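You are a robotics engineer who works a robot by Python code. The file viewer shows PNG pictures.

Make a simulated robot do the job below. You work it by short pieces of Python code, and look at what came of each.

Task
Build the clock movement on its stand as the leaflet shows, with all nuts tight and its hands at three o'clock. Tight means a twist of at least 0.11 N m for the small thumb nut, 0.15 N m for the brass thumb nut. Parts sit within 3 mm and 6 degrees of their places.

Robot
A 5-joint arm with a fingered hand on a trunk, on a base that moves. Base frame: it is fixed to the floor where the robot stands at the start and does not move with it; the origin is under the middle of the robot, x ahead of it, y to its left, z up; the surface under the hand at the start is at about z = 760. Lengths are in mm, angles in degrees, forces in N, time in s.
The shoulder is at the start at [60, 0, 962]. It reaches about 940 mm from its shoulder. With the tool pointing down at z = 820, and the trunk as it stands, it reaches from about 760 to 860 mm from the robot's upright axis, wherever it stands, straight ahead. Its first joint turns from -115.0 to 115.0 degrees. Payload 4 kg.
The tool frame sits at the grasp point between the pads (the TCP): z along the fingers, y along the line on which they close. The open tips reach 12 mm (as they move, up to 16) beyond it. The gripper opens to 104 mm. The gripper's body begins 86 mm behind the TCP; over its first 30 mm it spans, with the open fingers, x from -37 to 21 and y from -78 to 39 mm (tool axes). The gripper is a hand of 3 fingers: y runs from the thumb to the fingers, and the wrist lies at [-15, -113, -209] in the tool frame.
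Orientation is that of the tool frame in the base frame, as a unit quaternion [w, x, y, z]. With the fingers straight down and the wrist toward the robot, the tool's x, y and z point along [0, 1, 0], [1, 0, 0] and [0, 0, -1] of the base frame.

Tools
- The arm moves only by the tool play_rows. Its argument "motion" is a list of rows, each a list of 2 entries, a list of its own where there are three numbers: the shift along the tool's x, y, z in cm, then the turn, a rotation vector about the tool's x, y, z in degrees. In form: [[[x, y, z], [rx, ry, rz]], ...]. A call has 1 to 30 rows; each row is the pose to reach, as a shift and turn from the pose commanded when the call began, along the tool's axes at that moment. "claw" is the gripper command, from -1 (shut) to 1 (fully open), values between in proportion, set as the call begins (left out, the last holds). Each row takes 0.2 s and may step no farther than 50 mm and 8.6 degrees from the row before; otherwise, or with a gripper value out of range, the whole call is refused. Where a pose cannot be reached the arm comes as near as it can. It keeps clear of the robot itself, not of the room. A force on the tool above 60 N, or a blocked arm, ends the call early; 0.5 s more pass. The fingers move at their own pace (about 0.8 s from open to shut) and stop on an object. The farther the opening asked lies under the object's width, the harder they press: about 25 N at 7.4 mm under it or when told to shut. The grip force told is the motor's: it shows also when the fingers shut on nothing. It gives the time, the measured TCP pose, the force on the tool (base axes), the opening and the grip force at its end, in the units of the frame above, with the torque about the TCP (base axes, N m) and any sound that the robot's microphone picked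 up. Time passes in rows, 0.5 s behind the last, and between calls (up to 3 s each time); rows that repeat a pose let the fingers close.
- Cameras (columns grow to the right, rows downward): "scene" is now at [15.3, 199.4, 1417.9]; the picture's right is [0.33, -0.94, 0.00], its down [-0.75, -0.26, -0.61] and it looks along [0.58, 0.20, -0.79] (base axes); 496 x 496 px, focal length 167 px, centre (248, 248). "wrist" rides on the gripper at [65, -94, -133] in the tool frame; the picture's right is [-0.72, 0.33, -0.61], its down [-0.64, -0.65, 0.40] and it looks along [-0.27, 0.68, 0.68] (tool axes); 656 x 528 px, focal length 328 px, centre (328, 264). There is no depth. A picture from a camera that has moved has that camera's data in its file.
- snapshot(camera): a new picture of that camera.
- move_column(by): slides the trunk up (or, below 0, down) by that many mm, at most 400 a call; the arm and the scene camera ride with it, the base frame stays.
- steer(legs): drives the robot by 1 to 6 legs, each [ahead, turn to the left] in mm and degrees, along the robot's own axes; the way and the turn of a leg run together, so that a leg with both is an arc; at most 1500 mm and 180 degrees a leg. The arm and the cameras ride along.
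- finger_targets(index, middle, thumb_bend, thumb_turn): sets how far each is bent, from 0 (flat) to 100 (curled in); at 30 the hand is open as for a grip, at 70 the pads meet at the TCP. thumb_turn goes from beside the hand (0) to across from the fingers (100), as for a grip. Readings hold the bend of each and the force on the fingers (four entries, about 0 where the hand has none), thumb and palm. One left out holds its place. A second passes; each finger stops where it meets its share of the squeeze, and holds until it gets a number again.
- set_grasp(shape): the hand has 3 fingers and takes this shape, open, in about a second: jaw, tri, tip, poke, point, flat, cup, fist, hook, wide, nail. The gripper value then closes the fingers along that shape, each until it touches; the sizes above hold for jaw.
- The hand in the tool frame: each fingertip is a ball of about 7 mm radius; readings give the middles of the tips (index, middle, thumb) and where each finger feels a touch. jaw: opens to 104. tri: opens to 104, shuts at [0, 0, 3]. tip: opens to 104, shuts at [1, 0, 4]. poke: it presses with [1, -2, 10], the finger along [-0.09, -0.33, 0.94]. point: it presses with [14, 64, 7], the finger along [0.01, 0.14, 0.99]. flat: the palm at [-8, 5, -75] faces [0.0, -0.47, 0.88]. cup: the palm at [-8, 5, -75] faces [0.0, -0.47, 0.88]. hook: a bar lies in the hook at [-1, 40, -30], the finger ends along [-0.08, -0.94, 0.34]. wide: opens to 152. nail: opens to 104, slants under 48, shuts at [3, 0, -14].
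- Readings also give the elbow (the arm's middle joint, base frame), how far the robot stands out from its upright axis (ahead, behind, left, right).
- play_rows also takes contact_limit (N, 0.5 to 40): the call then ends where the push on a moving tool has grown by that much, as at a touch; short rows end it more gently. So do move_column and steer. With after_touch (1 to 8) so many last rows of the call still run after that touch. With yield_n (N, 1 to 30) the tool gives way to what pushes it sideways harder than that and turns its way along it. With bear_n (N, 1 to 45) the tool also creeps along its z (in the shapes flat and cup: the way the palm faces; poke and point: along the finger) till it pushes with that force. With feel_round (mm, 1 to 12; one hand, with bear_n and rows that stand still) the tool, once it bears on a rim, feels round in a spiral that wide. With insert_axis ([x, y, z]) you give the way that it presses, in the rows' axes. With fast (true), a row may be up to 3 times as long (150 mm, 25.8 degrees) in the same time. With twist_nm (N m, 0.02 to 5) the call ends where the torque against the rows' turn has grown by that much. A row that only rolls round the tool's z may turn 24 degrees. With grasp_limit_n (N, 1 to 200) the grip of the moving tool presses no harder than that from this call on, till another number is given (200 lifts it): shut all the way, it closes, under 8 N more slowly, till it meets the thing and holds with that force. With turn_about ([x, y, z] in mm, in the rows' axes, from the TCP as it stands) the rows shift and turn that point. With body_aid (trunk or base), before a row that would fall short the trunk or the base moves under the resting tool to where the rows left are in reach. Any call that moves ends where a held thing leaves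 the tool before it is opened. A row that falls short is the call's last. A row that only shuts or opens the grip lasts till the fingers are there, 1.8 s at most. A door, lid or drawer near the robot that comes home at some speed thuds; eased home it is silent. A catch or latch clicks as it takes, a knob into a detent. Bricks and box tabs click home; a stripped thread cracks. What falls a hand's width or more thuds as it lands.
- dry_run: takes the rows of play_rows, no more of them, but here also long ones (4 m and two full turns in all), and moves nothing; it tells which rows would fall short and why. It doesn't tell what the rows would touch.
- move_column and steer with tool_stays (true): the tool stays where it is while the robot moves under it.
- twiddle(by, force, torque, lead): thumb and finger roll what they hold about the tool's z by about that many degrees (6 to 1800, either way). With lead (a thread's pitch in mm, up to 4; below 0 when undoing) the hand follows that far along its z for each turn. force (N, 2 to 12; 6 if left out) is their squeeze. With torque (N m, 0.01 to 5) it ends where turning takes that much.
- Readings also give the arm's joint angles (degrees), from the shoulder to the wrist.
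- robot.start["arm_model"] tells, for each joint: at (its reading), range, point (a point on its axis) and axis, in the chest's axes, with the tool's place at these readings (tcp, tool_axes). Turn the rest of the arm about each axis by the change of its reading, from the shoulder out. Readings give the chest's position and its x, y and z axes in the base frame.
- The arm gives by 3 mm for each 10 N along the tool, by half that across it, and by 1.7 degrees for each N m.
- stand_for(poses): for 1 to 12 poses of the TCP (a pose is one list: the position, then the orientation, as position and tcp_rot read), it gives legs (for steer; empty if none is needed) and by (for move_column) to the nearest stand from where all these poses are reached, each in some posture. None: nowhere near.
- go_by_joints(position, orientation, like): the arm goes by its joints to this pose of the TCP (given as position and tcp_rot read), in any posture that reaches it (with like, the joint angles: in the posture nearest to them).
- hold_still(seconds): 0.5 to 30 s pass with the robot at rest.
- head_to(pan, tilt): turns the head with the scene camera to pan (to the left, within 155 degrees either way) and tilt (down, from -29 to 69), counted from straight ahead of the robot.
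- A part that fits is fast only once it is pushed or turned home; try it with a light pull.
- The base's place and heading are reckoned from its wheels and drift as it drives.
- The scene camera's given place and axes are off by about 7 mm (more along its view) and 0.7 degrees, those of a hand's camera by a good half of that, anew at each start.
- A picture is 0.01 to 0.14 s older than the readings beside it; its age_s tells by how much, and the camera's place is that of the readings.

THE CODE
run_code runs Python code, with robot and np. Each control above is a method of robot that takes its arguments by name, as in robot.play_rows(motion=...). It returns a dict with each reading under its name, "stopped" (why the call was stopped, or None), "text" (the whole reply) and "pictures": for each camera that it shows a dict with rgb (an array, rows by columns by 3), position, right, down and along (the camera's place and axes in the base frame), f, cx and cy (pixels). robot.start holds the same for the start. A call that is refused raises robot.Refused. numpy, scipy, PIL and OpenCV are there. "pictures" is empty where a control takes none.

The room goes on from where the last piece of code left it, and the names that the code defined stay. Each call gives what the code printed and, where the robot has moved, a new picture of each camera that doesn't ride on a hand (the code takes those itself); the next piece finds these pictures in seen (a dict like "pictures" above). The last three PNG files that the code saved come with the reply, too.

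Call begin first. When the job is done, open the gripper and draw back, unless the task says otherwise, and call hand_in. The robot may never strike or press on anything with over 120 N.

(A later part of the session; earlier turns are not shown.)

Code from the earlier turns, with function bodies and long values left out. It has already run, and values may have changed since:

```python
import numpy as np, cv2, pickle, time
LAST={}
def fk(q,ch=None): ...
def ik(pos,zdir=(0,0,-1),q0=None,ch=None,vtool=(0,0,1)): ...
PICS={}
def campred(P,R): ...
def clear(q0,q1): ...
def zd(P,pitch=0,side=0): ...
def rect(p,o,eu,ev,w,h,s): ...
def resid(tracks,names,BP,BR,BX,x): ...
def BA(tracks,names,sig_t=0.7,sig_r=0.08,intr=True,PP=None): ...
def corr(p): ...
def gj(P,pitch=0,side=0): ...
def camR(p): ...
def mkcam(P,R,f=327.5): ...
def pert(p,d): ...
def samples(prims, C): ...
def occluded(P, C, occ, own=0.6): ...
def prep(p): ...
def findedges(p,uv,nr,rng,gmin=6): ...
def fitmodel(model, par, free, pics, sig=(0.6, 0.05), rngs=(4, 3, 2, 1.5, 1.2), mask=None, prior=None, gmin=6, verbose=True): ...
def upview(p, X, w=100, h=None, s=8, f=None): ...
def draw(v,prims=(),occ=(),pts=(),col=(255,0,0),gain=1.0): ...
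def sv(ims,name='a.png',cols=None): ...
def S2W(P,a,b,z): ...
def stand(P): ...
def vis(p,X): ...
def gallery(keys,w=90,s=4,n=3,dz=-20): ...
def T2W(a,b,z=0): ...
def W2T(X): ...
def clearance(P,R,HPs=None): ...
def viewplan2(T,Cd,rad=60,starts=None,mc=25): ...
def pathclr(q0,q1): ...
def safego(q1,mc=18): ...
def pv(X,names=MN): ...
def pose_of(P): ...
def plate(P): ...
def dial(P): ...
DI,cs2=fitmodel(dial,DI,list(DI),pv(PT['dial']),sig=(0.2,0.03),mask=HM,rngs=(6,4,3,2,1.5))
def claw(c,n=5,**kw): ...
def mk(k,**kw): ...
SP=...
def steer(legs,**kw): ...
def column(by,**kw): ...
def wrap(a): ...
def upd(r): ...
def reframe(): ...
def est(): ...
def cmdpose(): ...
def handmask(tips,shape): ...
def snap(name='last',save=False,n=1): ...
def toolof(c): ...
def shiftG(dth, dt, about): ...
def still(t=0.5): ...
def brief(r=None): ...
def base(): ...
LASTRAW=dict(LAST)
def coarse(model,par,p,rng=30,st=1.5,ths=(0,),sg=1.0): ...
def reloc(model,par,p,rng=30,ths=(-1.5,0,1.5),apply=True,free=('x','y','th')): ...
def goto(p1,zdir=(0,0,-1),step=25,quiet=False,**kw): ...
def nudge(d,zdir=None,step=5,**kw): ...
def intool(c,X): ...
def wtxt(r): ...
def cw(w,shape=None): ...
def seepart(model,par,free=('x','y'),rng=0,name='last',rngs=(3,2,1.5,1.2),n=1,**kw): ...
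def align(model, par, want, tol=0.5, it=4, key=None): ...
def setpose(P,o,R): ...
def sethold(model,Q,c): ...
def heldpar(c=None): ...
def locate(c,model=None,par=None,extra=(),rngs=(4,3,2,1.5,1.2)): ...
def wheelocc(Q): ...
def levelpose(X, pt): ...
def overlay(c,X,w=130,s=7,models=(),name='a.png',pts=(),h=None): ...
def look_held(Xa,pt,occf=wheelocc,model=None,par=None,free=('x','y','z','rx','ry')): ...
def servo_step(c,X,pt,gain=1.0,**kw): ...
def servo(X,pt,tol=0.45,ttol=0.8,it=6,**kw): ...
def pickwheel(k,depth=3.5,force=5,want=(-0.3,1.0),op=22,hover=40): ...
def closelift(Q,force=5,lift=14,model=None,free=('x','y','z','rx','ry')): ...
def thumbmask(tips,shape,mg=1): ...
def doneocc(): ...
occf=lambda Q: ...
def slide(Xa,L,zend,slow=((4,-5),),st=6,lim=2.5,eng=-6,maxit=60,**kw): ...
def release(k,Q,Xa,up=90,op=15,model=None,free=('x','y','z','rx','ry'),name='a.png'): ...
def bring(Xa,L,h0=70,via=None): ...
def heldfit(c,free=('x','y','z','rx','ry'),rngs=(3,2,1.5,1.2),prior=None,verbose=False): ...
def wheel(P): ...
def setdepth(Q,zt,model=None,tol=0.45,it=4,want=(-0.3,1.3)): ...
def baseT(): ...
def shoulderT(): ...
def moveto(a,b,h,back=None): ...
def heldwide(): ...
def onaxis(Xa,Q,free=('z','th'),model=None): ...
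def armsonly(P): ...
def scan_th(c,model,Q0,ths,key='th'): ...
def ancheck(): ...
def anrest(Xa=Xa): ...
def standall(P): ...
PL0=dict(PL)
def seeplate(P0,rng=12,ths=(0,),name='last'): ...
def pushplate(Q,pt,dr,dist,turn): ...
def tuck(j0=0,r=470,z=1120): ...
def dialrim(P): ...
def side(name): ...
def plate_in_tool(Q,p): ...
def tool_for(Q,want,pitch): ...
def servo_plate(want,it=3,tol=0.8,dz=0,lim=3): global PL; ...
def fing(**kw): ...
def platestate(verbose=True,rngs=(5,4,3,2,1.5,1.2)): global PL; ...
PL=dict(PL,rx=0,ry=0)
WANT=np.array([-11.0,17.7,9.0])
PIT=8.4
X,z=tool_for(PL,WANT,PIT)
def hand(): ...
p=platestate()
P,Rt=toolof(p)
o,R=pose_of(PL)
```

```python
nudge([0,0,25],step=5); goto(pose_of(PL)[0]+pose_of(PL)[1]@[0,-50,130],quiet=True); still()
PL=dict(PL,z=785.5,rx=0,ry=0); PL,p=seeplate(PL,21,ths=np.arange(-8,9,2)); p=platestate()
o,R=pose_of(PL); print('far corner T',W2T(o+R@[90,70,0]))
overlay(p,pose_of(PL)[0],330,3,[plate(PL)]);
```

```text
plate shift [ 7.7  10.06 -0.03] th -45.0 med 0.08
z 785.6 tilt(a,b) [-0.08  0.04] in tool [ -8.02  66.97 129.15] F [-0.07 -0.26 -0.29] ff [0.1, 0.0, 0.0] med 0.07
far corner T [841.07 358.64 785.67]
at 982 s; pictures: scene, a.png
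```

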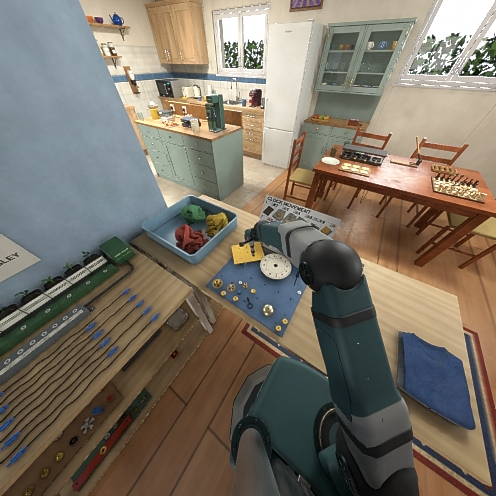

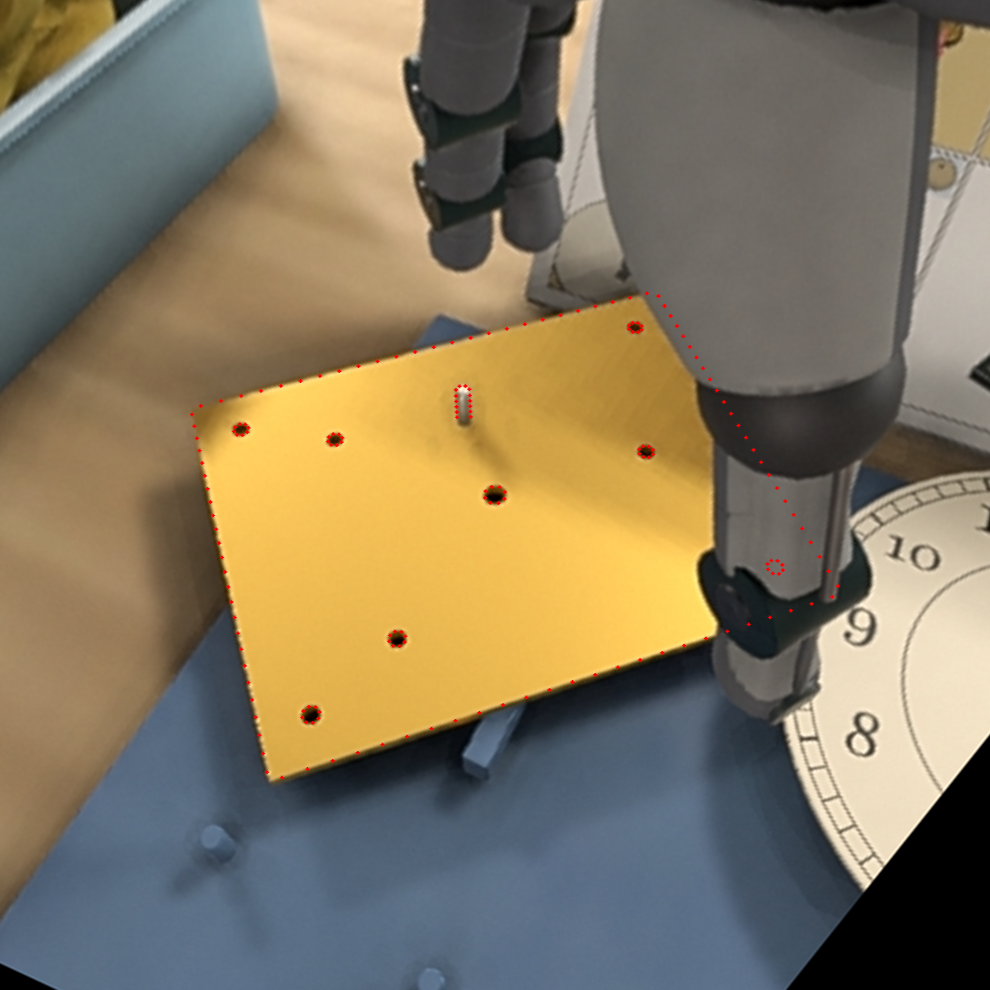

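```python
upd(robot.set_grasp(shape='jaw')); claw(cw(52),5); still(); hand()
PL=dict(PL,rx=0,ry=0,z=785.5)
def tool_for(Q,want,pitch,pt=(0,0,0)):
    o,R=pose_of(Q); o=o+R@np.array(pt,float); X=o.copy()
    for i in range(3):
        z=zd(X,pitch); q,e=ik(X,z); X=o-fk(q)[1]@np.array(want,float)
    return X,z
def servo_plate(want,pt=(0,0,0),it=3,tol=0.8,dz=0,lim=3):
    global PL
    for i in range(it):
        still(); p=snap(n=1); PL,cs=fitmodel(plate,PL,['x','y','th','z'],[p],sig=None,rngs=(4,3,2,1.5,1.2),prior=dict(z=0.5),verbose=False)
        o,R=pose_of(PL); t=intool(p,o+R@np.array(pt,float)); print('in tool',t,'b axis',(toolof(p)[1].T@R[:,1]).round(3),'med %.2f'%fitmodel.med)
        d=toolof(p)[1]@(t-want)+[0,0,dz]
        if np.linalg.norm(d)<tol or i==it-1: break
        r=nudge(d*(1 if np.linalg.norm(d)>3 else 0.8),step=3,contact_limit=lim)
        if r['stopped']: break
    return p
WANT=np.array([0,-16.0,11.8]); PIT=-9; STUD=(0,33,0)
X,z=tool_for(PL,WANT,PIT,STUD); goto(X+[0,0,60],z,step=15,quiet=True); goto(X+[0,0,22],z,step=10,quiet=True)
p=servo_plate(WANT,STUD,dz=22,it=2)
p=servo_plate(WANT,STUD,it=4,tol=0.7); hand()
P,Rt=toolof(p); o,R=pose_of(PL)
overlay(p,o+R@[0,33,10],160,5,[plate(PL)],pts=[P+Rt@f for f in LAST['fingertips']]);
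```

```text
w 52.1 gf 0.0 ff [0.0, 0.0, 0.0] tips [[5.7, 33.0, 3.1], [-10.5, 33.5, 4.5], [0.1, -33.6, 2.9]] touch None F [0.05, 0.44, -0.09] M [-0.03, -0.02, 0.03]
Traceback (most recent call last):
  File "code101", line 20, in <module>
    X,z=tool_for(PL,WANT,PIT,STUD); goto(X+[0,0,60],z,step=15,quiet=True); goto(X+[0,0,22],z,step=10,quiet=True)
                                    ~~~~^^^^^^^^^^^^^^^^^^^^^^^^^^^^^^^^^
Exception: unreachable [534.28 680.82 855.42] [-50.45  84.8   12.29  52.67   0.1 ] 19.9
at 986 s; pictures: scene
```

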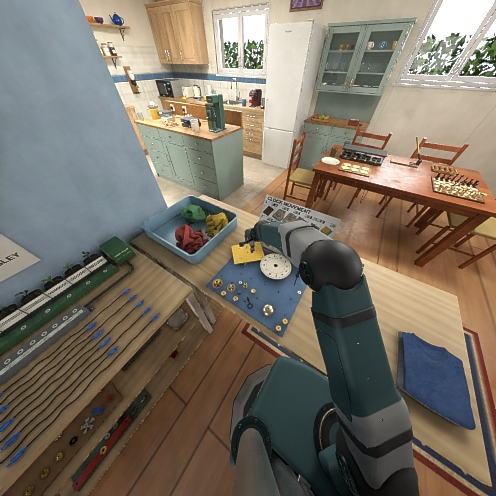

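```python
import inspect
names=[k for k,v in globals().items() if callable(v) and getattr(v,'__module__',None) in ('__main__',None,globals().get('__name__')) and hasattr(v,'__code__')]
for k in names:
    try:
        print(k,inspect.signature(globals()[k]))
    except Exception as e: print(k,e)
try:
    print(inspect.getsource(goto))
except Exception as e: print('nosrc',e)
brief()
print(PL,PL0,SP,DI)
```

```text
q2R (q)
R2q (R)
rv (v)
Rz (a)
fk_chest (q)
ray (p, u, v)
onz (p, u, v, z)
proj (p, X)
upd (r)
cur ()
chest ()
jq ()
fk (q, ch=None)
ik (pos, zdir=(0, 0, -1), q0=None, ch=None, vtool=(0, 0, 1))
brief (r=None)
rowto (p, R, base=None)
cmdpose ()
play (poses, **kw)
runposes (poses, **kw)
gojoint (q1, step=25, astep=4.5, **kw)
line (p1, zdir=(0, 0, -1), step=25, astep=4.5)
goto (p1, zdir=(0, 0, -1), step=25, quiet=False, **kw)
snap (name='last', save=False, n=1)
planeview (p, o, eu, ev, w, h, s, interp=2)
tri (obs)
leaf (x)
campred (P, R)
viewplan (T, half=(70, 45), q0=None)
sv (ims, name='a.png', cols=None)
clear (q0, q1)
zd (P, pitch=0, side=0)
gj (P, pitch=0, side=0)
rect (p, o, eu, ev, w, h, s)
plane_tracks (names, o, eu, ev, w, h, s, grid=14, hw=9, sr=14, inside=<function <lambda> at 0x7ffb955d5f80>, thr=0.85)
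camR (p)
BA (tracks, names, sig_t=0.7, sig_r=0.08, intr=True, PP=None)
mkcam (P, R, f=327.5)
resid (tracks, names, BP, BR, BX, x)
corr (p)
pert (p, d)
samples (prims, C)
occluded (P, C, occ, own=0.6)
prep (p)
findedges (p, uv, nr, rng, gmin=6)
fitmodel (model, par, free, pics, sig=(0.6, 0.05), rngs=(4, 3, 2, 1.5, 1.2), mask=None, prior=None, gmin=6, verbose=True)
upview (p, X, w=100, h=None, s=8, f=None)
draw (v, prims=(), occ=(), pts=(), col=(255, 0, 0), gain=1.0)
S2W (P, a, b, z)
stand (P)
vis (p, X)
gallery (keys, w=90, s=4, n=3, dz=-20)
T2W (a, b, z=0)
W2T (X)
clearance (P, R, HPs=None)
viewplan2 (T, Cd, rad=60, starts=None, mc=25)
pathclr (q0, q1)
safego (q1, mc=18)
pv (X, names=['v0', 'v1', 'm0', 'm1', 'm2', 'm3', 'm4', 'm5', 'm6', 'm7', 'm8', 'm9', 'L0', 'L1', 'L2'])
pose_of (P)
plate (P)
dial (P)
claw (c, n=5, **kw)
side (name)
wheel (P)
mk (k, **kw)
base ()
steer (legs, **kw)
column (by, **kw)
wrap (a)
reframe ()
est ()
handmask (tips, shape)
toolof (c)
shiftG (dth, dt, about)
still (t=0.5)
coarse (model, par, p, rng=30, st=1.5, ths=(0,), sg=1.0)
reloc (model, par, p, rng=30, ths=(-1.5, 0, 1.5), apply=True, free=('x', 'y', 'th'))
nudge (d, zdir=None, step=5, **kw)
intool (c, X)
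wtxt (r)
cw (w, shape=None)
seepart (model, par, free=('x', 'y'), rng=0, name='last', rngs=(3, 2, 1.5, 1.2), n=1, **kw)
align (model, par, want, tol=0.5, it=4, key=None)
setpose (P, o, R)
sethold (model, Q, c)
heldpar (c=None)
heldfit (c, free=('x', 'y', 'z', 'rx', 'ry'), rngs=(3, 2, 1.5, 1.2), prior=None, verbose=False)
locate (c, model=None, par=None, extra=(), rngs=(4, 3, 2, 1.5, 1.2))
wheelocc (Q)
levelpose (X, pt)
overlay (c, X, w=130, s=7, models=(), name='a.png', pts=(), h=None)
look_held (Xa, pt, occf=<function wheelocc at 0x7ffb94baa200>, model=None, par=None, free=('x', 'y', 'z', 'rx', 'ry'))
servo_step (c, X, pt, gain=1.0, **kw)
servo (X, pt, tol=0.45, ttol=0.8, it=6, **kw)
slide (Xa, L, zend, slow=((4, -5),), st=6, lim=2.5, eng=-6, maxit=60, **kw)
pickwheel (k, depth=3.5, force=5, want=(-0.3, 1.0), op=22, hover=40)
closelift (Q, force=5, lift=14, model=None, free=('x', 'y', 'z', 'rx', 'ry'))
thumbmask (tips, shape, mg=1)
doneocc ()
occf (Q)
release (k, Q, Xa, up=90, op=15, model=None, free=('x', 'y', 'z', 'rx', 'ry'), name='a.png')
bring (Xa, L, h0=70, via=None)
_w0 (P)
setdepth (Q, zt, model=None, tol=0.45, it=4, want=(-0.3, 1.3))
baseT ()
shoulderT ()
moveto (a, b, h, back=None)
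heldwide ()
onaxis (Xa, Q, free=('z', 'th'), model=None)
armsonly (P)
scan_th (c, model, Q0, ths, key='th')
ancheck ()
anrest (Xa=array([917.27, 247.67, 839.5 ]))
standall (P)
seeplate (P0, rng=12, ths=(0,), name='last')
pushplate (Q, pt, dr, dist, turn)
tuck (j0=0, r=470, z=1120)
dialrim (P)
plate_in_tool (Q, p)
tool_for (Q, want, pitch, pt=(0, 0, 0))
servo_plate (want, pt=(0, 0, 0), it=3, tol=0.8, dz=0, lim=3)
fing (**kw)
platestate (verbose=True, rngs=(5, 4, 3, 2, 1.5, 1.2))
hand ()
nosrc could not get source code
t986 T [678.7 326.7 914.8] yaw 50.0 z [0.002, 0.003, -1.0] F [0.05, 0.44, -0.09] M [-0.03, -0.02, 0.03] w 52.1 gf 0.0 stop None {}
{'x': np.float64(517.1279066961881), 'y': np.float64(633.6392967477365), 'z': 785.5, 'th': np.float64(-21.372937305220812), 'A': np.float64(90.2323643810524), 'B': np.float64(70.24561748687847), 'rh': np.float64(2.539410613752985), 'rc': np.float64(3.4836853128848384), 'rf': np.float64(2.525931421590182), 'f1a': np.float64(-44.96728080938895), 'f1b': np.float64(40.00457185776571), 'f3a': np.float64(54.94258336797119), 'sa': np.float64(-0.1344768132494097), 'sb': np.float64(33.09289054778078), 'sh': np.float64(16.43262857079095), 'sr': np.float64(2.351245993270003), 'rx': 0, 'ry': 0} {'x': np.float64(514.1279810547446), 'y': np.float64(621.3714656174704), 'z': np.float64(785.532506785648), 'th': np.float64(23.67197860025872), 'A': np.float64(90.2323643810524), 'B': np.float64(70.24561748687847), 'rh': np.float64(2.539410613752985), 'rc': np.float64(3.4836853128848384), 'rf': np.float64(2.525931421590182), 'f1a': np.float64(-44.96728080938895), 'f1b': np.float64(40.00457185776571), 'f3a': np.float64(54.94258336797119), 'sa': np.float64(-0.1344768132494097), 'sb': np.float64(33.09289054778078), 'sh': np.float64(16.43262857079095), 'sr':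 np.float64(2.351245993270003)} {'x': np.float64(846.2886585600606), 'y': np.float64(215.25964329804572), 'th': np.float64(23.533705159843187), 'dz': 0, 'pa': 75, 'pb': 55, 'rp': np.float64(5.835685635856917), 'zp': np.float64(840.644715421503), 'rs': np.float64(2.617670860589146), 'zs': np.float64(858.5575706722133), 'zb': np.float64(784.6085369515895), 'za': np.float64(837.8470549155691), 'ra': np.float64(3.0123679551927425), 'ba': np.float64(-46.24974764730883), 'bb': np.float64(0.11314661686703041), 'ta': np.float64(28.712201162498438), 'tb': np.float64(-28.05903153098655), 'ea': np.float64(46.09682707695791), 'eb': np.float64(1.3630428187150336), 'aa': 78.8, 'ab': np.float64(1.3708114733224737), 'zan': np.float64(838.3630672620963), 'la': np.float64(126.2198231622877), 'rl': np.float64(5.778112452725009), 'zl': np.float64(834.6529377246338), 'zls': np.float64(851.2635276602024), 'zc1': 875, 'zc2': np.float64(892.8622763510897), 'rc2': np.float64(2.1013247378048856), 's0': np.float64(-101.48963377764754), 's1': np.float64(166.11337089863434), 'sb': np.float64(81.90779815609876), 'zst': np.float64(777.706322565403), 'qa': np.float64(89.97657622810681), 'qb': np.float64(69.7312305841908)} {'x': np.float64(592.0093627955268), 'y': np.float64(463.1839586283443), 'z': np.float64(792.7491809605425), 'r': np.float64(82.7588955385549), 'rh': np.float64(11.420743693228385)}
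at 986 s; pictures: none, as the robot has not moved
```

```python
from PIL import Image
c=snap('last')
s=robot.snapshot(camera='scene')
print(s.keys() if isinstance(s,dict) else type(s))
Image.fromarray(c['rgb'].astype(np.uint8)).resize((1312,1056),Image.LANCZOS).save('a.png')
sp=s['pictures']['scene']
Image.fromarray(sp['rgb'].astype(np.uint8)).resize((992,992),Image.LANCZOS).save('b.png')
print(c.keys())
print(LASTRAW['text'] if 'text' in LASTRAW else LASTRAW.keys())
print(robot.start['arm_model'])
print([k for k in PICS.keys()])
```

```text
dict_keys(['stopped', 'text', 'taken', 'pictures'])
dict_keys(['position', 'right', 'down', 'along', 'f', 'cx', 'cy', 'age_s', 'rgb', 'state', 'mask'])
clock: 985.6
position: [503.4, 563.0, 914.8]
tcp_rot: [-0.001, 0.153, 0.988, 0.001]
ft_force: [0.3, 0.0, 0.7]
mean force: [0.05, 0.44, -0.09]
moment: [-0.03, -0.02, 0.03]
grip_width: 52.1
grip_force: 0.0
shape: jaw
bend: [50.0, 50.0, 50.0, 100.0]
finger forces: [0.0, 0.0, 0.0, 0.0, 0.0, 0.1]
fingertips: [[5.7, 33.0, 3.1], [-10.5, 33.5, 4.5], [0.1, -33.6, 2.9]]
joint angles: [-51.3, 44.5, 0.0, 82.3, 0.0, 16.0, 0.1]
elbow: [391.0, 157.9, 1309.9]
trunk travel left (down, up): [-604.0, 386.0]
robot x, y, heading: [252.2, -116.3, 21.3]
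stands out: [534.0, 286.0, 596.0, 326.0]
chest position: [254.4, -116.0, 1089.8]
chest axes: [[0.9324, 0.3615, 0.0], [-0.3615, 0.9324, -0.0002], [-0.0001, 0.0002, 1.0]]
head pan, tilt: [35.0, 50.0]
{'at': [-1.04, 0.66, 0.0, 107.07, 0.0, 35.28, 0.85], 'range': [[-112.0, 112.0], [-18.0, 155.0], [0.0, 0.0], [2.0, 147.0], [0.0, 0.0], [-115.0, 115.0], [-172.0, 172.0]], 'point': [[60.0, -0.1, -99.9], [60.0, -0.1, 0.1], [61.2, -0.1, 101.9], [101.2, 0.6, 339.0], [220.7, 2.8, 340.0], [450.4, 7.0, 266.6], [492.5, 7.8, 210.7]], 'axis': [[0.0, 0.0001, -1.0], [-0.0182, 0.9998, 0.0001], [0.0, 0.0, 0.0], [-0.0182, 0.9998, 0.0001], [0.0, 0.0, 0.0], [-0.0182, 0.9998, 0.0001], [0.6017, 0.011, -0.7987]], 'slides': [False, False, False, False, False, False, False], 'tcp': [563.7, 24.7, 57.5], 'tool_axes': [[-0.0064, 0.9999, 0.009], [1.0, 0.0064, -0.0001], [-0.0002, 0.009, -1.0]]}
['v0', 'v1', 'L0', 'L1', 'L2', 'm0', 'm1', 'm2', 'm3', 'm4', 'm5', 'm6', 'm7', 'm8', 'm9', 's0', 's1', 's2', 's3', 's4', 'f0', 'f1', 'f2', 'f3', 'h0', 'h15', 'h30', 'h60', 'h_wide1.0', 'h_wide-0.5', 'h_wide-0.8', 'h_tri1.0', 'h_tri-0.5', 'h_tri-0.8', 'h_tip1.0', 'h_tip-0.5', 'h_tip-0.8', 'h_nail1.0', 'h_nail-0.5', 'h_nail-0.8', 'h_jaw1.0', 'h_jaw-0.5', 'h_jaw-0.8', 'r0', 'r1', 'a1', 'a2', 'last', 'k0', 'k1', 'k2']
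at 986 s; pictures: a.png, b.png
```

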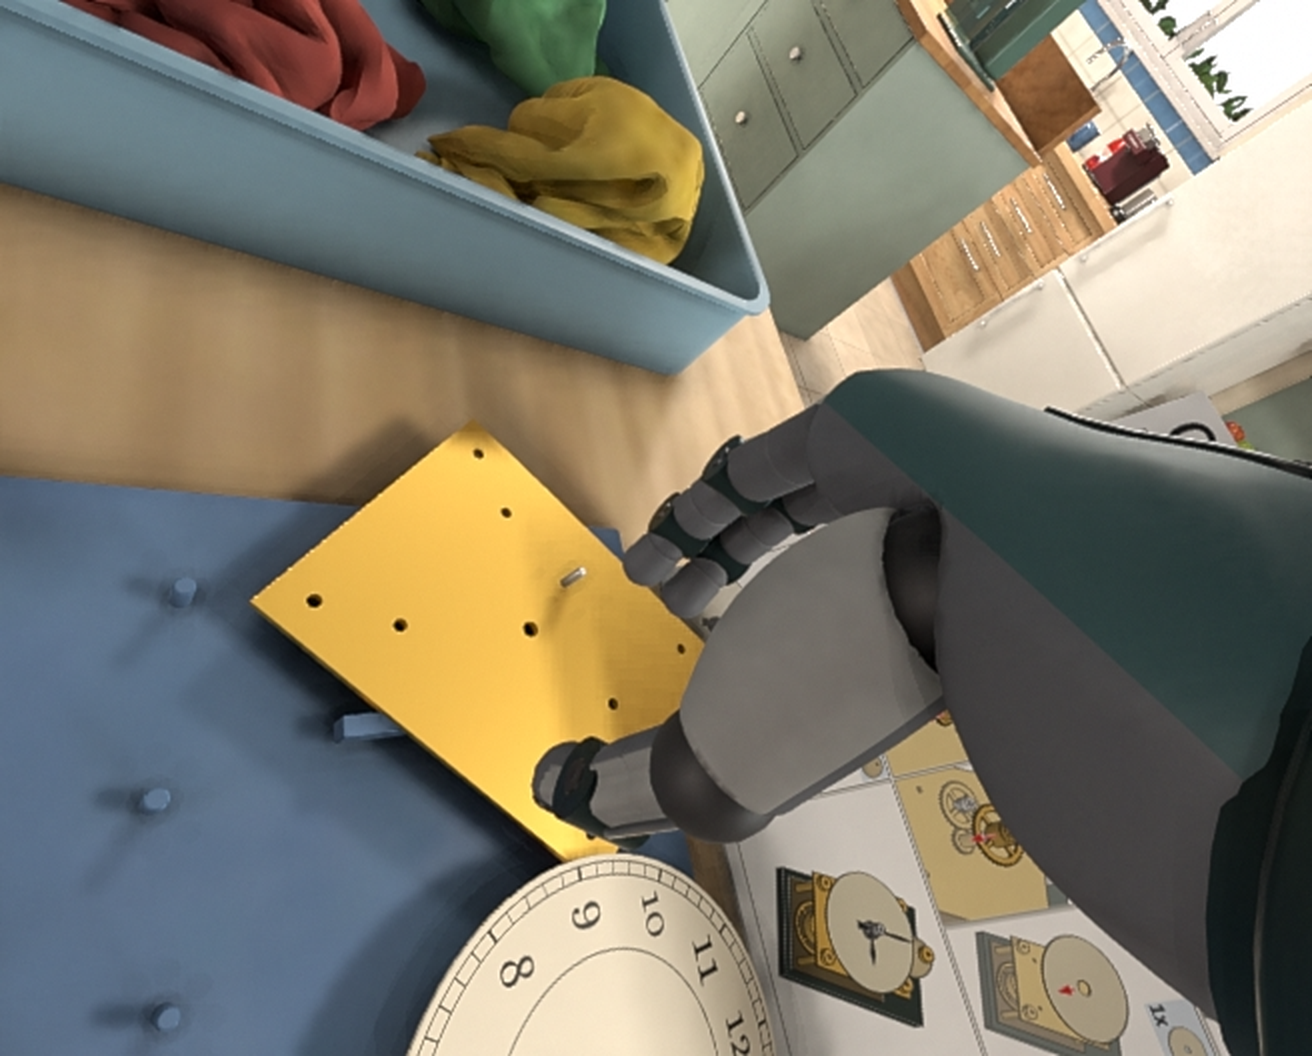

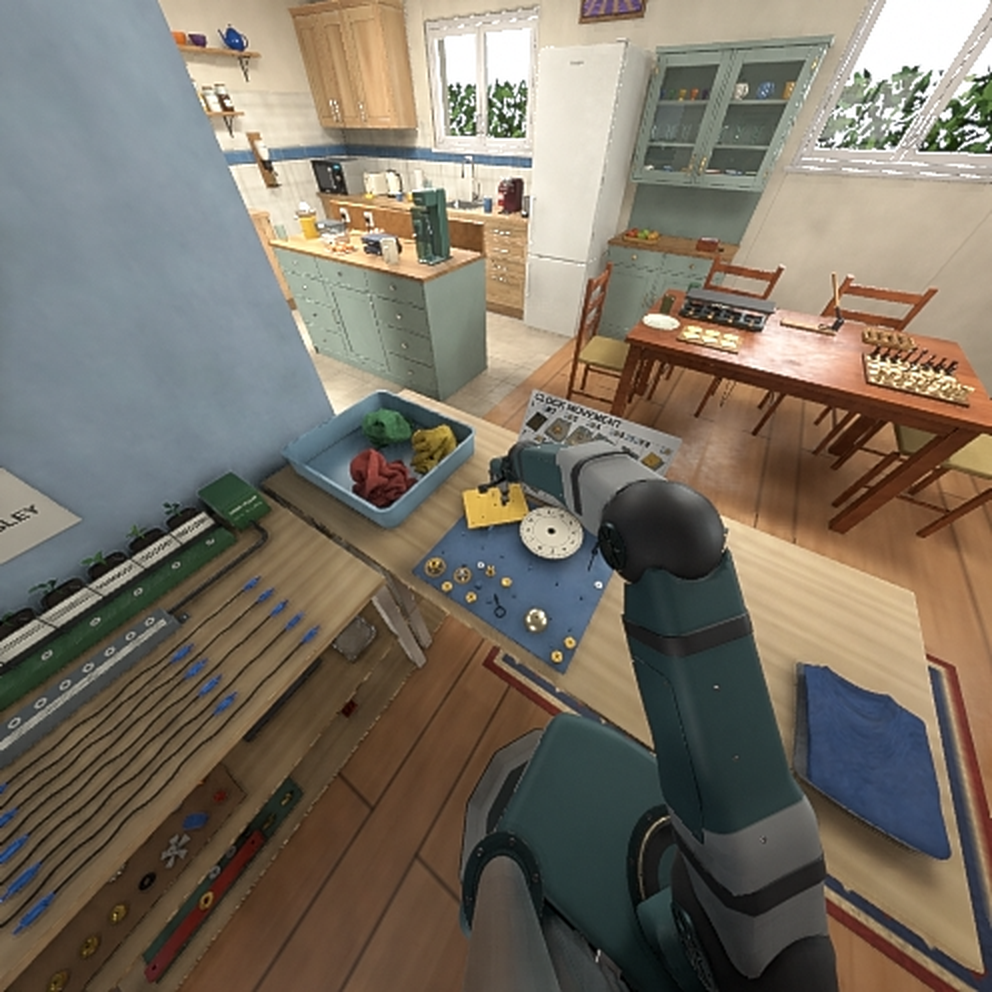

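```python
import dis,sys,types
print(sys.version)
def decomp(f,ind=''):
    co=f.__code__ if hasattr(f,'__code__') else f
    st=[];out=[];kw=None
    def pop(): return st.pop() if st else '?'
    def popn(n):
        r=[pop() for _ in range(n)];return r[::-1]
    for i in dis.get_instructions(co):
        o=i.opname;a=i.argrepr
        if i.is_jump_target: out.append('L%d:'%i.offset)
        if o in('RESUME','PRECALL','PUSH_NULL','NOP','CACHE','COPY_FREE_VARS','MAKE_CELL','EXTENDED_ARG','GET_ITER','END_FOR','TO_BOOL','LIST_TO_TUPLE','RETURN_GENERATOR','CALL_INTRINSIC_1'): continue
        if o=='LOAD_CONST':
            if isinstance(i.argval,types.CodeType): st.append('{'+decomp(i.argval)+'}')
            else: st.append(repr(i.argval))
        elif o in('LOAD_FAST','LOAD_DEREF','LOAD_NAME','LOAD_CLOSURE','LOAD_GLOBAL','LOAD_FAST_CHECK','LOAD_FAST_AND_CLEAR'): st.append(str(i.argval))
        elif o=='LOAD_FAST_LOAD_FAST': st+=list(i.argval)
        elif o in('LOAD_ATTR','LOAD_METHOD'): st.append(pop()+'.'+i.argval)
        elif o in('STORE_FAST','STORE_DEREF','STORE_GLOBAL','STORE_NAME'): out.append('%s=%s'%(i.argval,pop()))
        elif o=='BINARY_OP': y=pop();x=pop();st.append('(%s%s%s)'%(x,a,y))
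        elif o=='COMPARE_OP': y=pop();x=pop();st.append('(%s%s%s)'%(x,i.argval,y))
        elif o=='IS_OP': y=pop();x=pop();st.append('(%s is%s %s)'%(x,' not' if i.arg else '',y))
        elif o=='CONTAINS_OP': y=pop();x=pop();st.append('(%s%s in %s)'%(x,' not' if i.arg else '',y))
        elif o=='BINARY_SUBSCR': y=pop();x=pop();st.append('%s[%s]'%(x,y))
        elif o=='BINARY_SLICE': z=pop();y=pop();x=pop();st.append('%s[%s:%s]'%(x,y,z))
        elif o=='STORE_SLICE': z=pop();y=pop();x=pop();out.append('%s[%s:%s]=%s'%(x,y,z,pop()))
        elif o=='STORE_SUBSCR': y=pop();x=pop();out.append('%s[%s]=%s'%(x,y,pop()))
        elif o=='BUILD_SLICE': st.append(':'.join(popn(i.arg)).replace('None',''))
        elif o=='KW_NAMES': kw=co.co_consts[i.arg]
        elif o in('CALL','CALL_KW'):
            if o=='CALL_KW': kw=eval(pop())
            ar=popn(i.arg)
            if kw:
                for j,k in enumerate(kw): ar[len(ar)-len(kw)+j]=k+'='+ar[len(ar)-len(kw)+j]
            kw=None
            fn=pop()
            if i.arg==0 and st and st[-1].startswith('{'): st.append(pop()+'<'+fn+'>')
            else: st.append('%s(%s)'%(fn,','.join(ar)))
        elif o=='CALL_FUNCTION_EX': k=pop() if i.arg&1 else '';x=pop();st.append('%s(*%s,**%s)'%(pop(),x,k))
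        elif o in('BUILD_TUPLE','BUILD_LIST','BUILD_STRING'): st.append(('[%s]' if o=='BUILD_LIST' else '(%s)')%','.join(popn(i.arg)))
        elif o=='BUILD_MAP': st.append('{'+','.join(popn(2*i.arg))+'}')
        elif o=='BUILD_CONST_KEY_MAP': k=pop();st.append('dict(%s:%s)'%(k,','.join(popn(i.arg))))
        elif o in('DICT_MERGE','DICT_UPDATE','LIST_EXTEND'): y=pop();st.append(pop()+'+'+y)
        elif o=='LIST_APPEND': out.append('app '+pop())
        elif o=='UNARY_NEGATIVE': st.append('-'+pop())
        elif o=='UNARY_NOT': st.append('not '+pop())
        elif o=='UNARY_INVERT': st.append('~'+pop())
        elif o=='POP_TOP': out.append(pop())
        elif o=='RETURN_VALUE': out.append('return '+pop())
        elif o=='RETURN_CONST': out.append('return '+a)
        elif o=='UNPACK_SEQUENCE': x=pop();st+=[x+'#%d'%j if j==0 else '#%d'%j for j in range(i.arg)][::-1]
        elif o.startswith('POP_JUMP'): out.append('%s %s ->L%d'%('ifnot' if 'FALSE' in o else 'if' if 'TRUE' in o else o[-8:],pop(),i.argval))
        elif o.startswith('JUMP'): out.append('%s->L%d'%(('<'+st[-1]+'>') if st and o=='JUMP_FORWARD' else '',i.argval)); 
        elif o=='FOR_ITER': st.append('each(%s)'%pop())
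        elif o=='MAKE_FUNCTION':
            x=pop()
            for b in (1,2,4,8):
                if (i.arg or 0)&b: pop()
            st.append(x)
        elif o=='COPY': st.append(st[-i.arg] if len(st)>=i.arg else '?')
        elif o=='SWAP':
            if len(st)>=i.arg: st[-1],st[-i.arg]=st[-i.arg],st[-1]
        else: out.append(o+' '+a)
        if o=='JUMP_FORWARD' and st: pop()
    return '; '.join(out)
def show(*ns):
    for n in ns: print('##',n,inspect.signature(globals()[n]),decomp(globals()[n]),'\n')
show('upd','cur','cmdpose','est','ik','zd','play','runposes','line','goto','nudge','gojoint','claw','cw','still','steer','column','moveto','baseT','shoulderT','reloc','tool_for','plate_in_tool','servo_plate','seeplate','platestate','hand','tuck','snap','toolof','intool')
```

```text
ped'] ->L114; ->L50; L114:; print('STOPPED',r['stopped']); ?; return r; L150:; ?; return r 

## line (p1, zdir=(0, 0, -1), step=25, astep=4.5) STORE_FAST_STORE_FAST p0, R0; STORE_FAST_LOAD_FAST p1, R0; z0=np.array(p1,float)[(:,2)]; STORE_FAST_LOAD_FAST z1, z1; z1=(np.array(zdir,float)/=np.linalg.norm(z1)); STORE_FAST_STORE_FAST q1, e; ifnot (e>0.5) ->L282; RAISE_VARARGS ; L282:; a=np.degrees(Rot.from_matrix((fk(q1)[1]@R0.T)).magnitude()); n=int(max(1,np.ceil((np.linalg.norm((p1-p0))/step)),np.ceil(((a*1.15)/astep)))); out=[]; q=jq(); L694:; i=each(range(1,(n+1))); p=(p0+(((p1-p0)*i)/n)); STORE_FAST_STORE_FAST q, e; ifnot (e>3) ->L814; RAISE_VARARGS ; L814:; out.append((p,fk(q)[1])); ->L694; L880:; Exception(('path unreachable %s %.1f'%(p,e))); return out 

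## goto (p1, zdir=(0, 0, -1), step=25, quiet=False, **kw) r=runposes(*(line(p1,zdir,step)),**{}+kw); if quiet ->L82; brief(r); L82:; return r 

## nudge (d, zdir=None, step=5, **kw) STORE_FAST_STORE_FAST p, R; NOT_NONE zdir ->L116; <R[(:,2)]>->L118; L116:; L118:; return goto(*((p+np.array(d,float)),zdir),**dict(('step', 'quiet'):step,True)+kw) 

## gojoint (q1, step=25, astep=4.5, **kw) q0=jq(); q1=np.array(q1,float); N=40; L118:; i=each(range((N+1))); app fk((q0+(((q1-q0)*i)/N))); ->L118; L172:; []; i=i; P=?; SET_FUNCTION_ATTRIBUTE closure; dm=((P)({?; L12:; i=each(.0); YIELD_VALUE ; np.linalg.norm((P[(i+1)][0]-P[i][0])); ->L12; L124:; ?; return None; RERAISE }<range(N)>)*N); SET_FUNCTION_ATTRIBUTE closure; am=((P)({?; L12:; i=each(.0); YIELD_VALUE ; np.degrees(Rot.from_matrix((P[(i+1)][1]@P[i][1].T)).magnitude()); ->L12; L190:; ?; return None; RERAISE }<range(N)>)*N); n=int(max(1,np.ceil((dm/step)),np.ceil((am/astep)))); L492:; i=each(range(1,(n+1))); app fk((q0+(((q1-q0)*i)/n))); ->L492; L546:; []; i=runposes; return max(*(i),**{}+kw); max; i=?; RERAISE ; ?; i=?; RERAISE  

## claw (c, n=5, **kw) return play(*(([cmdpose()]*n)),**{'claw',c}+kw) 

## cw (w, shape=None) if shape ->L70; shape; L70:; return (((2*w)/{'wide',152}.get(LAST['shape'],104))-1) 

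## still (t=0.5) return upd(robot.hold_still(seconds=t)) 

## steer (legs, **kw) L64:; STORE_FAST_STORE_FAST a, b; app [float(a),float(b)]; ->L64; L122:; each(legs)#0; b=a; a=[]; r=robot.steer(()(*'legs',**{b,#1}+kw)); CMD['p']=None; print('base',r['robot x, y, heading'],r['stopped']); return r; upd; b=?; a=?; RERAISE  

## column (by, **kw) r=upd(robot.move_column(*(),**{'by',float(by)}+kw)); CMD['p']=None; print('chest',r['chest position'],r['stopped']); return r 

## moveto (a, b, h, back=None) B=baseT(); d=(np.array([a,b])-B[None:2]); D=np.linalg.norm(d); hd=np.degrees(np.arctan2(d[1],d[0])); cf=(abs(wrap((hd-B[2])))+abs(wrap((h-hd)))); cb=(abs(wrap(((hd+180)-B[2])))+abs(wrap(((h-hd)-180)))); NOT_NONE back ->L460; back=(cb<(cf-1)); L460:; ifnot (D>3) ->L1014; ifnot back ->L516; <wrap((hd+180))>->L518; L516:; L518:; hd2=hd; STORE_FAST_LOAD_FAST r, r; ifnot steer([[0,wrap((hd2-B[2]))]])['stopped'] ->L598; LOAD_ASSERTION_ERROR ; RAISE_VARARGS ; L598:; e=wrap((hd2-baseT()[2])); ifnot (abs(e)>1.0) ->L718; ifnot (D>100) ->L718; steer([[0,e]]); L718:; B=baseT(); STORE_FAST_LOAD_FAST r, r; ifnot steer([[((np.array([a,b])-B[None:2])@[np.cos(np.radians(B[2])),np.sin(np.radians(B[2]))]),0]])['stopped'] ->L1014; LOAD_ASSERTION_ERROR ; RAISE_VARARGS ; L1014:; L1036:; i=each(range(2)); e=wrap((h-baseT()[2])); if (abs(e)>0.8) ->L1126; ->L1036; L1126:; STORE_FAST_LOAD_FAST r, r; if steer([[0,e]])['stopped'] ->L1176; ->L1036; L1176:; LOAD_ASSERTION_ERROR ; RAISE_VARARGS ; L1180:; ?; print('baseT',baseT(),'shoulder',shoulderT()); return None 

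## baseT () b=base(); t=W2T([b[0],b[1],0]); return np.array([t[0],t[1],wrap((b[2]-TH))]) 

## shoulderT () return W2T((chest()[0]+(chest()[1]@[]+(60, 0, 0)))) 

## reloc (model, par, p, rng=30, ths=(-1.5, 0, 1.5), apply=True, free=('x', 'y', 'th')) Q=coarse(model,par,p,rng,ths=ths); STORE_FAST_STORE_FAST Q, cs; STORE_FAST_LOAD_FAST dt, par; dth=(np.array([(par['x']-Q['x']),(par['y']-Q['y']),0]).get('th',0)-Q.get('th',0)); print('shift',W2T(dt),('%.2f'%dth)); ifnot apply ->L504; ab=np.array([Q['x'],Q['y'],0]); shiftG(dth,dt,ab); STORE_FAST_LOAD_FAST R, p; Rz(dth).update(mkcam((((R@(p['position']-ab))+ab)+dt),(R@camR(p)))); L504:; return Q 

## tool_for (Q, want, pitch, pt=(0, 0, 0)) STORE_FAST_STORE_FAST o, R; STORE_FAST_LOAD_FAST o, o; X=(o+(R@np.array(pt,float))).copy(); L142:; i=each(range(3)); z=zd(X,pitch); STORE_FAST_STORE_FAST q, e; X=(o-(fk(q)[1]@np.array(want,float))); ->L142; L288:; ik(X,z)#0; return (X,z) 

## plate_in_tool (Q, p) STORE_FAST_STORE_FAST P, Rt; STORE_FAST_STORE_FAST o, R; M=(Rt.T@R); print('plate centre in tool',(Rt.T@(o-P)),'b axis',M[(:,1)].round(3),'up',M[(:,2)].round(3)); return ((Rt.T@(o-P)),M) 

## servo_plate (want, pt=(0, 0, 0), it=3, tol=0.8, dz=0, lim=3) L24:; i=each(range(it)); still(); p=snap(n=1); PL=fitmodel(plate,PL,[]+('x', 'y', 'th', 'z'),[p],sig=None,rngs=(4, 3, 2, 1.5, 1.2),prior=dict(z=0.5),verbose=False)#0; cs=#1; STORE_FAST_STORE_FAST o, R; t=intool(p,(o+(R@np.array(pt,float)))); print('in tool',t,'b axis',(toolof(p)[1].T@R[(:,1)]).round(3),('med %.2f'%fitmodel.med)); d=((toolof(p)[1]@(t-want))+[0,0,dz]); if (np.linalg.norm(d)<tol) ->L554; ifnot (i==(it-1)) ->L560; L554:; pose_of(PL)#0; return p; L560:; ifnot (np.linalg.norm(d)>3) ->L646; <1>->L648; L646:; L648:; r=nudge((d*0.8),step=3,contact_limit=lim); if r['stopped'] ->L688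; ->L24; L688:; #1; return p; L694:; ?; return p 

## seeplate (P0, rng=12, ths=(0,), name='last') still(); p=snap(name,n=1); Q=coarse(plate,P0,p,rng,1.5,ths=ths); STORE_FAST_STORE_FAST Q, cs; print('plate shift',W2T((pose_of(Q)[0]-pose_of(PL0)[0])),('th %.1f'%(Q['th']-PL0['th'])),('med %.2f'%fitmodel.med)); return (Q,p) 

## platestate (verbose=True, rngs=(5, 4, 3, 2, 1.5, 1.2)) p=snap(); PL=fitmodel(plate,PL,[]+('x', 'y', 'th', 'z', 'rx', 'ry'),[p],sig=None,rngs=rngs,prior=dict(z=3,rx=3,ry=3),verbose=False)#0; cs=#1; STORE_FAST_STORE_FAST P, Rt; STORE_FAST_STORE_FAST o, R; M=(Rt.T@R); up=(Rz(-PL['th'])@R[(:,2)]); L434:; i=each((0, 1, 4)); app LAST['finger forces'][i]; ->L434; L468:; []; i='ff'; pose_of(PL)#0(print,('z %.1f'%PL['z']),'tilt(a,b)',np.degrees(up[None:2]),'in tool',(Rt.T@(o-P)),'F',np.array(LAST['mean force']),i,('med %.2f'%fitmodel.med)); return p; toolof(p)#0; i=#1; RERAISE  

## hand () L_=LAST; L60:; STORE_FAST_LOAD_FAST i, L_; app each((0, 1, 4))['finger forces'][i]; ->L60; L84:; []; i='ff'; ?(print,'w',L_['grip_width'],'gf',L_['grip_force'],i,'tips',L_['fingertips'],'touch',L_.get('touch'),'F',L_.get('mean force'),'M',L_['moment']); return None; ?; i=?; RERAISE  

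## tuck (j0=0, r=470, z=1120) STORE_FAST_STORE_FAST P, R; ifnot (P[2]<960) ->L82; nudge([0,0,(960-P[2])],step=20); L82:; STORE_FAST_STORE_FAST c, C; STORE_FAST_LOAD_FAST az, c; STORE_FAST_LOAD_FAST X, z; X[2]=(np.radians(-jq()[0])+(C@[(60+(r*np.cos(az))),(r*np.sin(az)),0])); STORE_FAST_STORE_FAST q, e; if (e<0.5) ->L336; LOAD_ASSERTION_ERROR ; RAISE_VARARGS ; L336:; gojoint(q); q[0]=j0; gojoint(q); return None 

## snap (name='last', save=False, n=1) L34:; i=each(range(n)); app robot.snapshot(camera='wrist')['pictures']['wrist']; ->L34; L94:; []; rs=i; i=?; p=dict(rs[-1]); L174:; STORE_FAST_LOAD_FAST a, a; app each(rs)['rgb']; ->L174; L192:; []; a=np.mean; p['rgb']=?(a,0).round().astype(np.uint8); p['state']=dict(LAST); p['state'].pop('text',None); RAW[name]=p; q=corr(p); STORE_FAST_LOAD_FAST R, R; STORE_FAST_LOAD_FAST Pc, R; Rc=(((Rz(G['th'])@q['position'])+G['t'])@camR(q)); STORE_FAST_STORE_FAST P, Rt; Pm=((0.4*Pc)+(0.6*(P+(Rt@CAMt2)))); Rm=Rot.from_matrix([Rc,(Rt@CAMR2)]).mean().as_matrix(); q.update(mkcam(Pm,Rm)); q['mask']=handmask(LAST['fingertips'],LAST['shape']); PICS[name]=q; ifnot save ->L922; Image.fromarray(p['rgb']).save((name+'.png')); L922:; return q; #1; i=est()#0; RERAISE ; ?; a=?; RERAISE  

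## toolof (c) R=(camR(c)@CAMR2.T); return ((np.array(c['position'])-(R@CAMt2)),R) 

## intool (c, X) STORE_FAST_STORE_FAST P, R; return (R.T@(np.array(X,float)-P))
at 986 s; pictures: none, as the robot has not moved
```

```python
import re
def decomp(f):
    co=f.__code__ if hasattr(f,'__code__') else f
    st=[];out=[];kw=None
    def pop(): return st.pop() if st else '?'
    def popn(n):
        r=[pop() for _ in range(n)];return r[::-1]
    for i in dis.get_instructions(co):
        o=i.opname;a=i.argrepr
        if i.is_jump_target: out.append('L%d:'%i.offset)
        if o in('RESUME','PRECALL','PUSH_NULL','NOP','CACHE','COPY_FREE_VARS','MAKE_CELL','EXTENDED_ARG','GET_ITER','END_FOR','TO_BOOL','LIST_TO_TUPLE','RETURN_GENERATOR','CALL_INTRINSIC_1','MAKE_FUNCTION'): continue
        if o=='LOAD_CONST':
            if isinstance(i.argval,types.CodeType): st.append('{'+decomp(i.argval)+'}')
            else: st.append(repr(i.argval))
        elif o in('LOAD_FAST','LOAD_DEREF','LOAD_NAME','LOAD_CLOSURE','LOAD_GLOBAL','LOAD_FAST_CHECK','LOAD_FAST_AND_CLEAR'): st.append(str(i.argval))
        elif o=='LOAD_FAST_LOAD_FAST': st+=list(i.argval)
        elif o=='STORE_FAST_STORE_FAST': out.append('%s=%s'%(i.argval[0],pop()));out.append('%s=%s'%(i.argval[1],pop()))
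        elif o=='STORE_FAST_LOAD_FAST': out.append('%s=%s'%(i.argval[0],pop()));st.append(i.argval[1])
        elif o=='SET_FUNCTION_ATTRIBUTE': x=pop();pop();st.append(x)
        elif o in('LOAD_ATTR','LOAD_METHOD'): st.append(pop()+'.'+i.argval)
        elif o=='STORE_ATTR': x=pop();out.append('%s.%s=%s'%(x,i.argval,pop()))
        elif o in('STORE_FAST','STORE_DEREF','STORE_GLOBAL','STORE_NAME'): out.append('%s=%s'%(i.argval,pop()))
        elif o=='BINARY_OP': y=pop();x=pop();st.append('(%s%s%s)'%(x,a,y))
        elif o=='COMPARE_OP': y=pop();x=pop();st.append('(%s%s%s)'%(x,i.argval,y))
        elif o=='IS_OP': y=pop();x=pop();st.append('(%s is%s %s)'%(x,' not' if i.arg else '',y))
        elif o=='CONTAINS_OP': y=pop();x=pop();st.append('(%s%s in %s)'%(x,' not' if i.arg else '',y))
        elif o=='BINARY_SUBSCR': y=pop();x=pop();st.append('%s[%s]'%(x,y))
        elif o=='BINARY_SLICE': z=pop();y=pop();x=pop();st.append(('%s[%s:%s]'%(x,y,z)).replace('None',''))
        elif o=='STORE_SLICE': z=pop();y=pop();x=pop();out.append('%s[%s:%s]=%s'%(x,y,z,pop()))
        elif o=='STORE_SUBSCR': y=pop();x=pop();out.append('%s[%s]=%s'%(x,y,pop()))
        elif o=='BUILD_SLICE': st.append(':'.join(popn(i.arg)).replace('None',''))
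        elif o in('CALL','CALL_KW'):
            if o=='CALL_KW':
                try: kw=eval(pop())
                except: kw=None
            ar=popn(i.arg)
            if kw:
                for j,k in enumerate(kw): ar[len(ar)-len(kw)+j]=k+'='+ar[len(ar)-len(kw)+j]
            kw=None
            fn=pop()
            if i.arg==0 and st and st[-1].startswith('{?'): st.append(pop()+'<'+fn+'>')
            else: st.append('%s(%s)'%(fn,','.join(ar)))
        elif o=='CALL_FUNCTION_EX': k=pop() if i.arg&1 else '';x=pop();st.append('%s(*%s,**%s)'%(pop(),x,k))
        elif o in('BUILD_TUPLE','BUILD_LIST','BUILD_STRING'): st.append(('[%s]' if o=='BUILD_LIST' else '(%s)')%','.join(popn(i.arg)))
        elif o=='BUILD_MAP': st.append('{'+','.join(popn(2*i.arg))+'}')
        elif o=='BUILD_CONST_KEY_MAP': k=pop();st.append('dict(%s:%s)'%(k,','.join(popn(i.arg))))
        elif o in('DICT_MERGE','DICT_UPDATE','LIST_EXTEND'): y=pop();st.append(pop()+'+'+y)
        elif o=='LIST_APPEND': out.append('app '+pop())
        elif o=='UNARY_NEGATIVE': st.append('-'+pop())
        elif o=='UNARY_NOT': st.append('not '+pop())
        elif o=='UNARY_INVERT': st.append('~'+pop())
        elif o=='POP_TOP': pp=pop(); out.append(pp)
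        elif o=='RETURN_VALUE': out.append('return '+pop())
        elif o=='RETURN_CONST': out.append('return '+a)
        elif o=='UNPACK_SEQUENCE': x=pop();st+=[x+'#%d'%j if j==0 else '#%d'%j for j in range(i.arg)][::-1]
        elif o.startswith('POP_JUMP'): out.append('%s %s ->L%d'%('ifnot' if 'FALSE' in o else 'if' if 'TRUE' in o else o[-8:],pop(),i.argval))
        elif o.startswith('JUMP'): out.append('%s->L%d'%(('<'+st[-1]+'>') if st and o=='JUMP_FORWARD' else '',i.argval)); 
        elif o=='FOR_ITER': st.append('each(%s)'%pop())
        elif o=='COPY': st.append(st[-i.arg] if len(st)>=i.arg else '?')
        elif o=='SWAP':
            if len(st)>=i.arg: st[-1],st[-i.arg]=st[-i.arg],st[-1]
        else: out.append(o+' '+a)
        if o=='JUMP_FORWARD' and st: pop()
    return '; '.join(out)
show('upd','cur','cmdpose','est','ik','zd','play','runposes','base','reframe','chest','brief','pose_of','plate','overlay','wtxt','fing','side')
```

```text
## upd (r) ifnot ('position' in r) ->L202; LASTRAW.clear(); L128:; k=each(r.items())#0; v=#1; if (k!='pictures') ->L154; ->L128; L154:; MAP_ADD ; ->L128; L162:; v; v=k; k={}; v(k); reframe(); L202:; return r; LASTRAW.update; v=?; k=?; RERAISE  

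## cur () return (np.array(LAST['position'],float),q2R(LAST['tcp_rot'])) 

## cmdpose () _IF_NONE CMD['p'] ->L58; return (CMD['p'],CMD['R']); L58:; return est() 

## est () P=fk(jq())#0; R=#1; P2=cur()#0; R2=#1; return (((0.75*(P+[]+(0, 0, 0.4)))+(0.25*P2)),R) 

## ik (pos, zdir=(0, 0, -1), q0=None, ch=None, vtool=(0, 0, 1)) zdir=np.array(zdir,float); zdir=(zdir/=np.linalg.norm(zdir)); vt=np.array(vtool,float); vt=(vt/=np.linalg.norm(vt)); NOT_NONE q0 ->L306; <jq()>->L356; L306:; L356:; q0=np.clip(np.array(q0,float),(LO+0.01),(HI-0.01)); f={p=fk(q,ch)#0; R=#1; return np.r_[((p-pos),(300*((R@vt)-zdir)))]}; s=least_squares(f,q0,bounds=(LO,HI)); return (s.x,np.linalg.norm(s.fun)) 

## zd (P, pitch=0, side=0) c=chest()#0; C=#1; sh=(c+(C@np.array([]+(60, 0, 0)))); a=np.arctan2((P[1]-sh[1]),(P[0]-sh[0])); fw=np.array([np.cos(a),np.sin(a),0]); le=np.array([-np.sin(a),np.cos(a),0]); v=((np.array([]+(0, 0, -1))+(fw*np.tan(np.radians(pitch))))+(le*np.tan(np.radians(side)))); return (v/np.linalg.norm(v)) 

## play (poses, **kw) b=cmdpose(); L40:; p=each(poses)#0; R=#1; app rowto(p,R,b); ->L40; L78:; []; rows=p; p=R; R=?; r=upd(robot.play_rows(*(),**{'motion',rows}+kw)); if r['stopped'] ->L244; if any({?; L12:; k=each(.0); YIELD_VALUE ; (k in kw); ->L12; L34:; ?; return None; RERAISE }<('bear_n', 'yield_n', 'feel_round')>) ->L244; ifnot ('short' in r['text']) ->L264; L244:; CMD['p']=None; ->L374; L264:; CMD['p']=np.array(poses[-1][0],float); CMD['R']=poses[-1][1]; L374:; LOG.append(r['text']); return r; ?; R=?; p=?; RERAISE  

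## runposes (poses, **kw) r=None; L50:; i=each(range(0,len(poses),30)); r=play(*(poses[i:(i+30)]),**{}+kw); if r['stopped'] ->L114; ->L50; L114:; print('STOPPED',r['stopped']); ?; return r; L150:; ?; return r 

## base () return np.array(LAST['robot x, y, heading'],float) 

## reframe () LAST.clear(); LAST.update(LASTRAW); r=LASTRAW; R=Rz(G['th']); t=G['t']; LAST['position']=((R@np.array(r['position']))+t).round(2).tolist(); LAST['tcp_rot']=R2q((R@q2R(r['tcp_rot']))); LAST['chest position']=((R@np.array(r['chest position']))+t).tolist(); LAST['chest axes']=(np.array(r['chest axes'])@R.T).tolist(); b=r['robot x, y, heading']; app (b[2]+G['th']); LAST['robot x, y, heading']=[]+((R@[b[0],b[1],0])+t)[:2]; return None 

## chest () return (np.array(LAST['chest position'],float),np.array(LAST['chest axes'],float).T) 

## brief (r=None) P=est()#0; R=#1; L=LAST; L444:; k=each(L.items())#0; v=#1; if (k not in robot.start) ->L498; ->L444; L498:; if (k not in ('text', 'pictures', 'mean force')) ->L514; ->L444; L514:; ifnot k.startswith('joints allow') ->L562; ->L444; L562:; MAP_ADD ; ->L444; L570:; v; v=k; k={}; ('t%.0f T'%L['clock'])(W2T(P).round(1),('yaw %.1f'%(np.degrees(np.arctan2(R[(1, 1)],R[(0, 1)]))-TH)),'z',W2T(R[(:,2)]).round(3).tolist(),'F',L.get('mean force',L['ft_force']),'M',L['moment'],'w',L['grip_width'],'gf',L['grip_force'],'stop',L['stopped'],v,k); return None; print; v=?; k=?; RERAISE  

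## pose_of (P) R=(rv([P.get('rx',0),P.get('ry',0),0])@Rz(P.get('th',0))); return (np.array([P['x'],P['y'],P['z']]),R) 

## plate (P) o=pose_of(P)#0; R=#1; W={return (o+(R@np.array([a,b,z],float)))}; pr=[]; c=[(P['A'],P['B']),(-P['A'],P['B']),(-P['A'],-P['B']),(P['A'],-P['B'])]; L162:; k=each(range(4)); pr.append(('seg',W(*c[k],**),W(*c[((k+1)%4)],**),25)); ->L162; L244:; ?; L252:; i=each((-1, 1)); L262:; j=each((-1, 1)); pr.append(('circ',W((75*i),(55*j)),P['rh'],8,R)); ->L262; L346:; ?; ->L252; L354:; ?; pr.append(('circ',W(0,0),P['rc'],8,R)); L476:; a=each(((P['f1a'],P['f1b']),(P['f1a'],-P['f1b']),(P['f3a'],0)))#0; b=#1; pr.append(('circ',W(a,b),P['rf'],8,R)); ->L476; L552:; ?; pr.append(('cyl',W(P['sa'],P['sb'],1),W(P['sa'],P['sb'],(P['sh']-1)),P['sr'],5)); pr.append(('far',W(P['sa'],P['sb'],P['sh']),P['sr'],4,R)); return (pr,[]) 

## overlay (c, X, w=130, s=7, models=(), name='a.png', pts=(), h=None) if h ->L34; h; L34:; v=upview(c,X,w,w,s); L74:; pr=each(zip(models,[]+((255, 0, 0), (0, 255, 255), (0, 255, 0))))#0#0; oc=#1; col=#1; v['rgb']=draw(v,pr,oc,col=col); ->L74; L120:; ?; im=draw(v,pts=pts); ifnot name ->L178; sv(im,name); L178:; return im 

## wtxt (r) L56:; l=each(r['text'].split('\n')); ifnot any({?; L12:; k=each(.0); YIELD_VALUE ; l.startswith(k); ->L12; L60:; ?; return None; RERAISE }<('position', 'tcp_rot', 'joint angles', 'elbow', 'joints allow', 'trunk', 'robot x', 'stands', 'chest', 'head pan', 'clock')>) ->L118; ->L56; L118:; app l; ->L56; L126:; []; l=l; return ?; ?; l=?; RERAISE  

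## fing (**kw) r=upd(robot.finger_targets(*(),**{}+kw)); print(kw,'->',r['bend'],'ff',r['finger forces'],'gf',r['grip_force'],'tips',r['fingertips'],'touch',r.get('touch'),'F',r['ft_force'],r['stopped']); return r 

## side (name) r=still(0.7); P=fk(jq())#0; R=#1; L98:; i=each(range(2)); app robot.snapshot(camera='scene')['pictures']['scene']; ->L98; L158:; []; ps=i; i=?; p=dict(ps[0]); L238:; a=each(ps); app a['rgb']; ->L238; L256:; []; a=np.mean; p['rgb']=?(a,0).astype(np.uint8); Rg=Rz(G['th']); p.update(position=((Rg@p['position'])+G['t']),right=(Rg@p['right']),down=(Rg@p['down']),along=(Rg@p['along'])); im=planeview(p,(P+(R@[]+(0, 0, -39))),R[(:,1)],R[(:,2)],230,100,3.0).copy(); L586:; f_=each(r['fingertips']); u=((np.array([f_[1],(f_[2]+30)])+[115,50])*3.0); cv2.circle(im,(int(u[0]),int(u[1])),2,(255, 0, 0),-1); ->L586; L778:; ?; cv2.putText(im,((name+' ')+str(r['bend'])),(3, 14),0,0.5,(255, 255, 0)); print(name,r['bend'],r['fingertips']); return im; ?; i=?; RERAISE ; ?; a=?; RERAISE
at 986 s; pictures: none, as the robot has not moved
```

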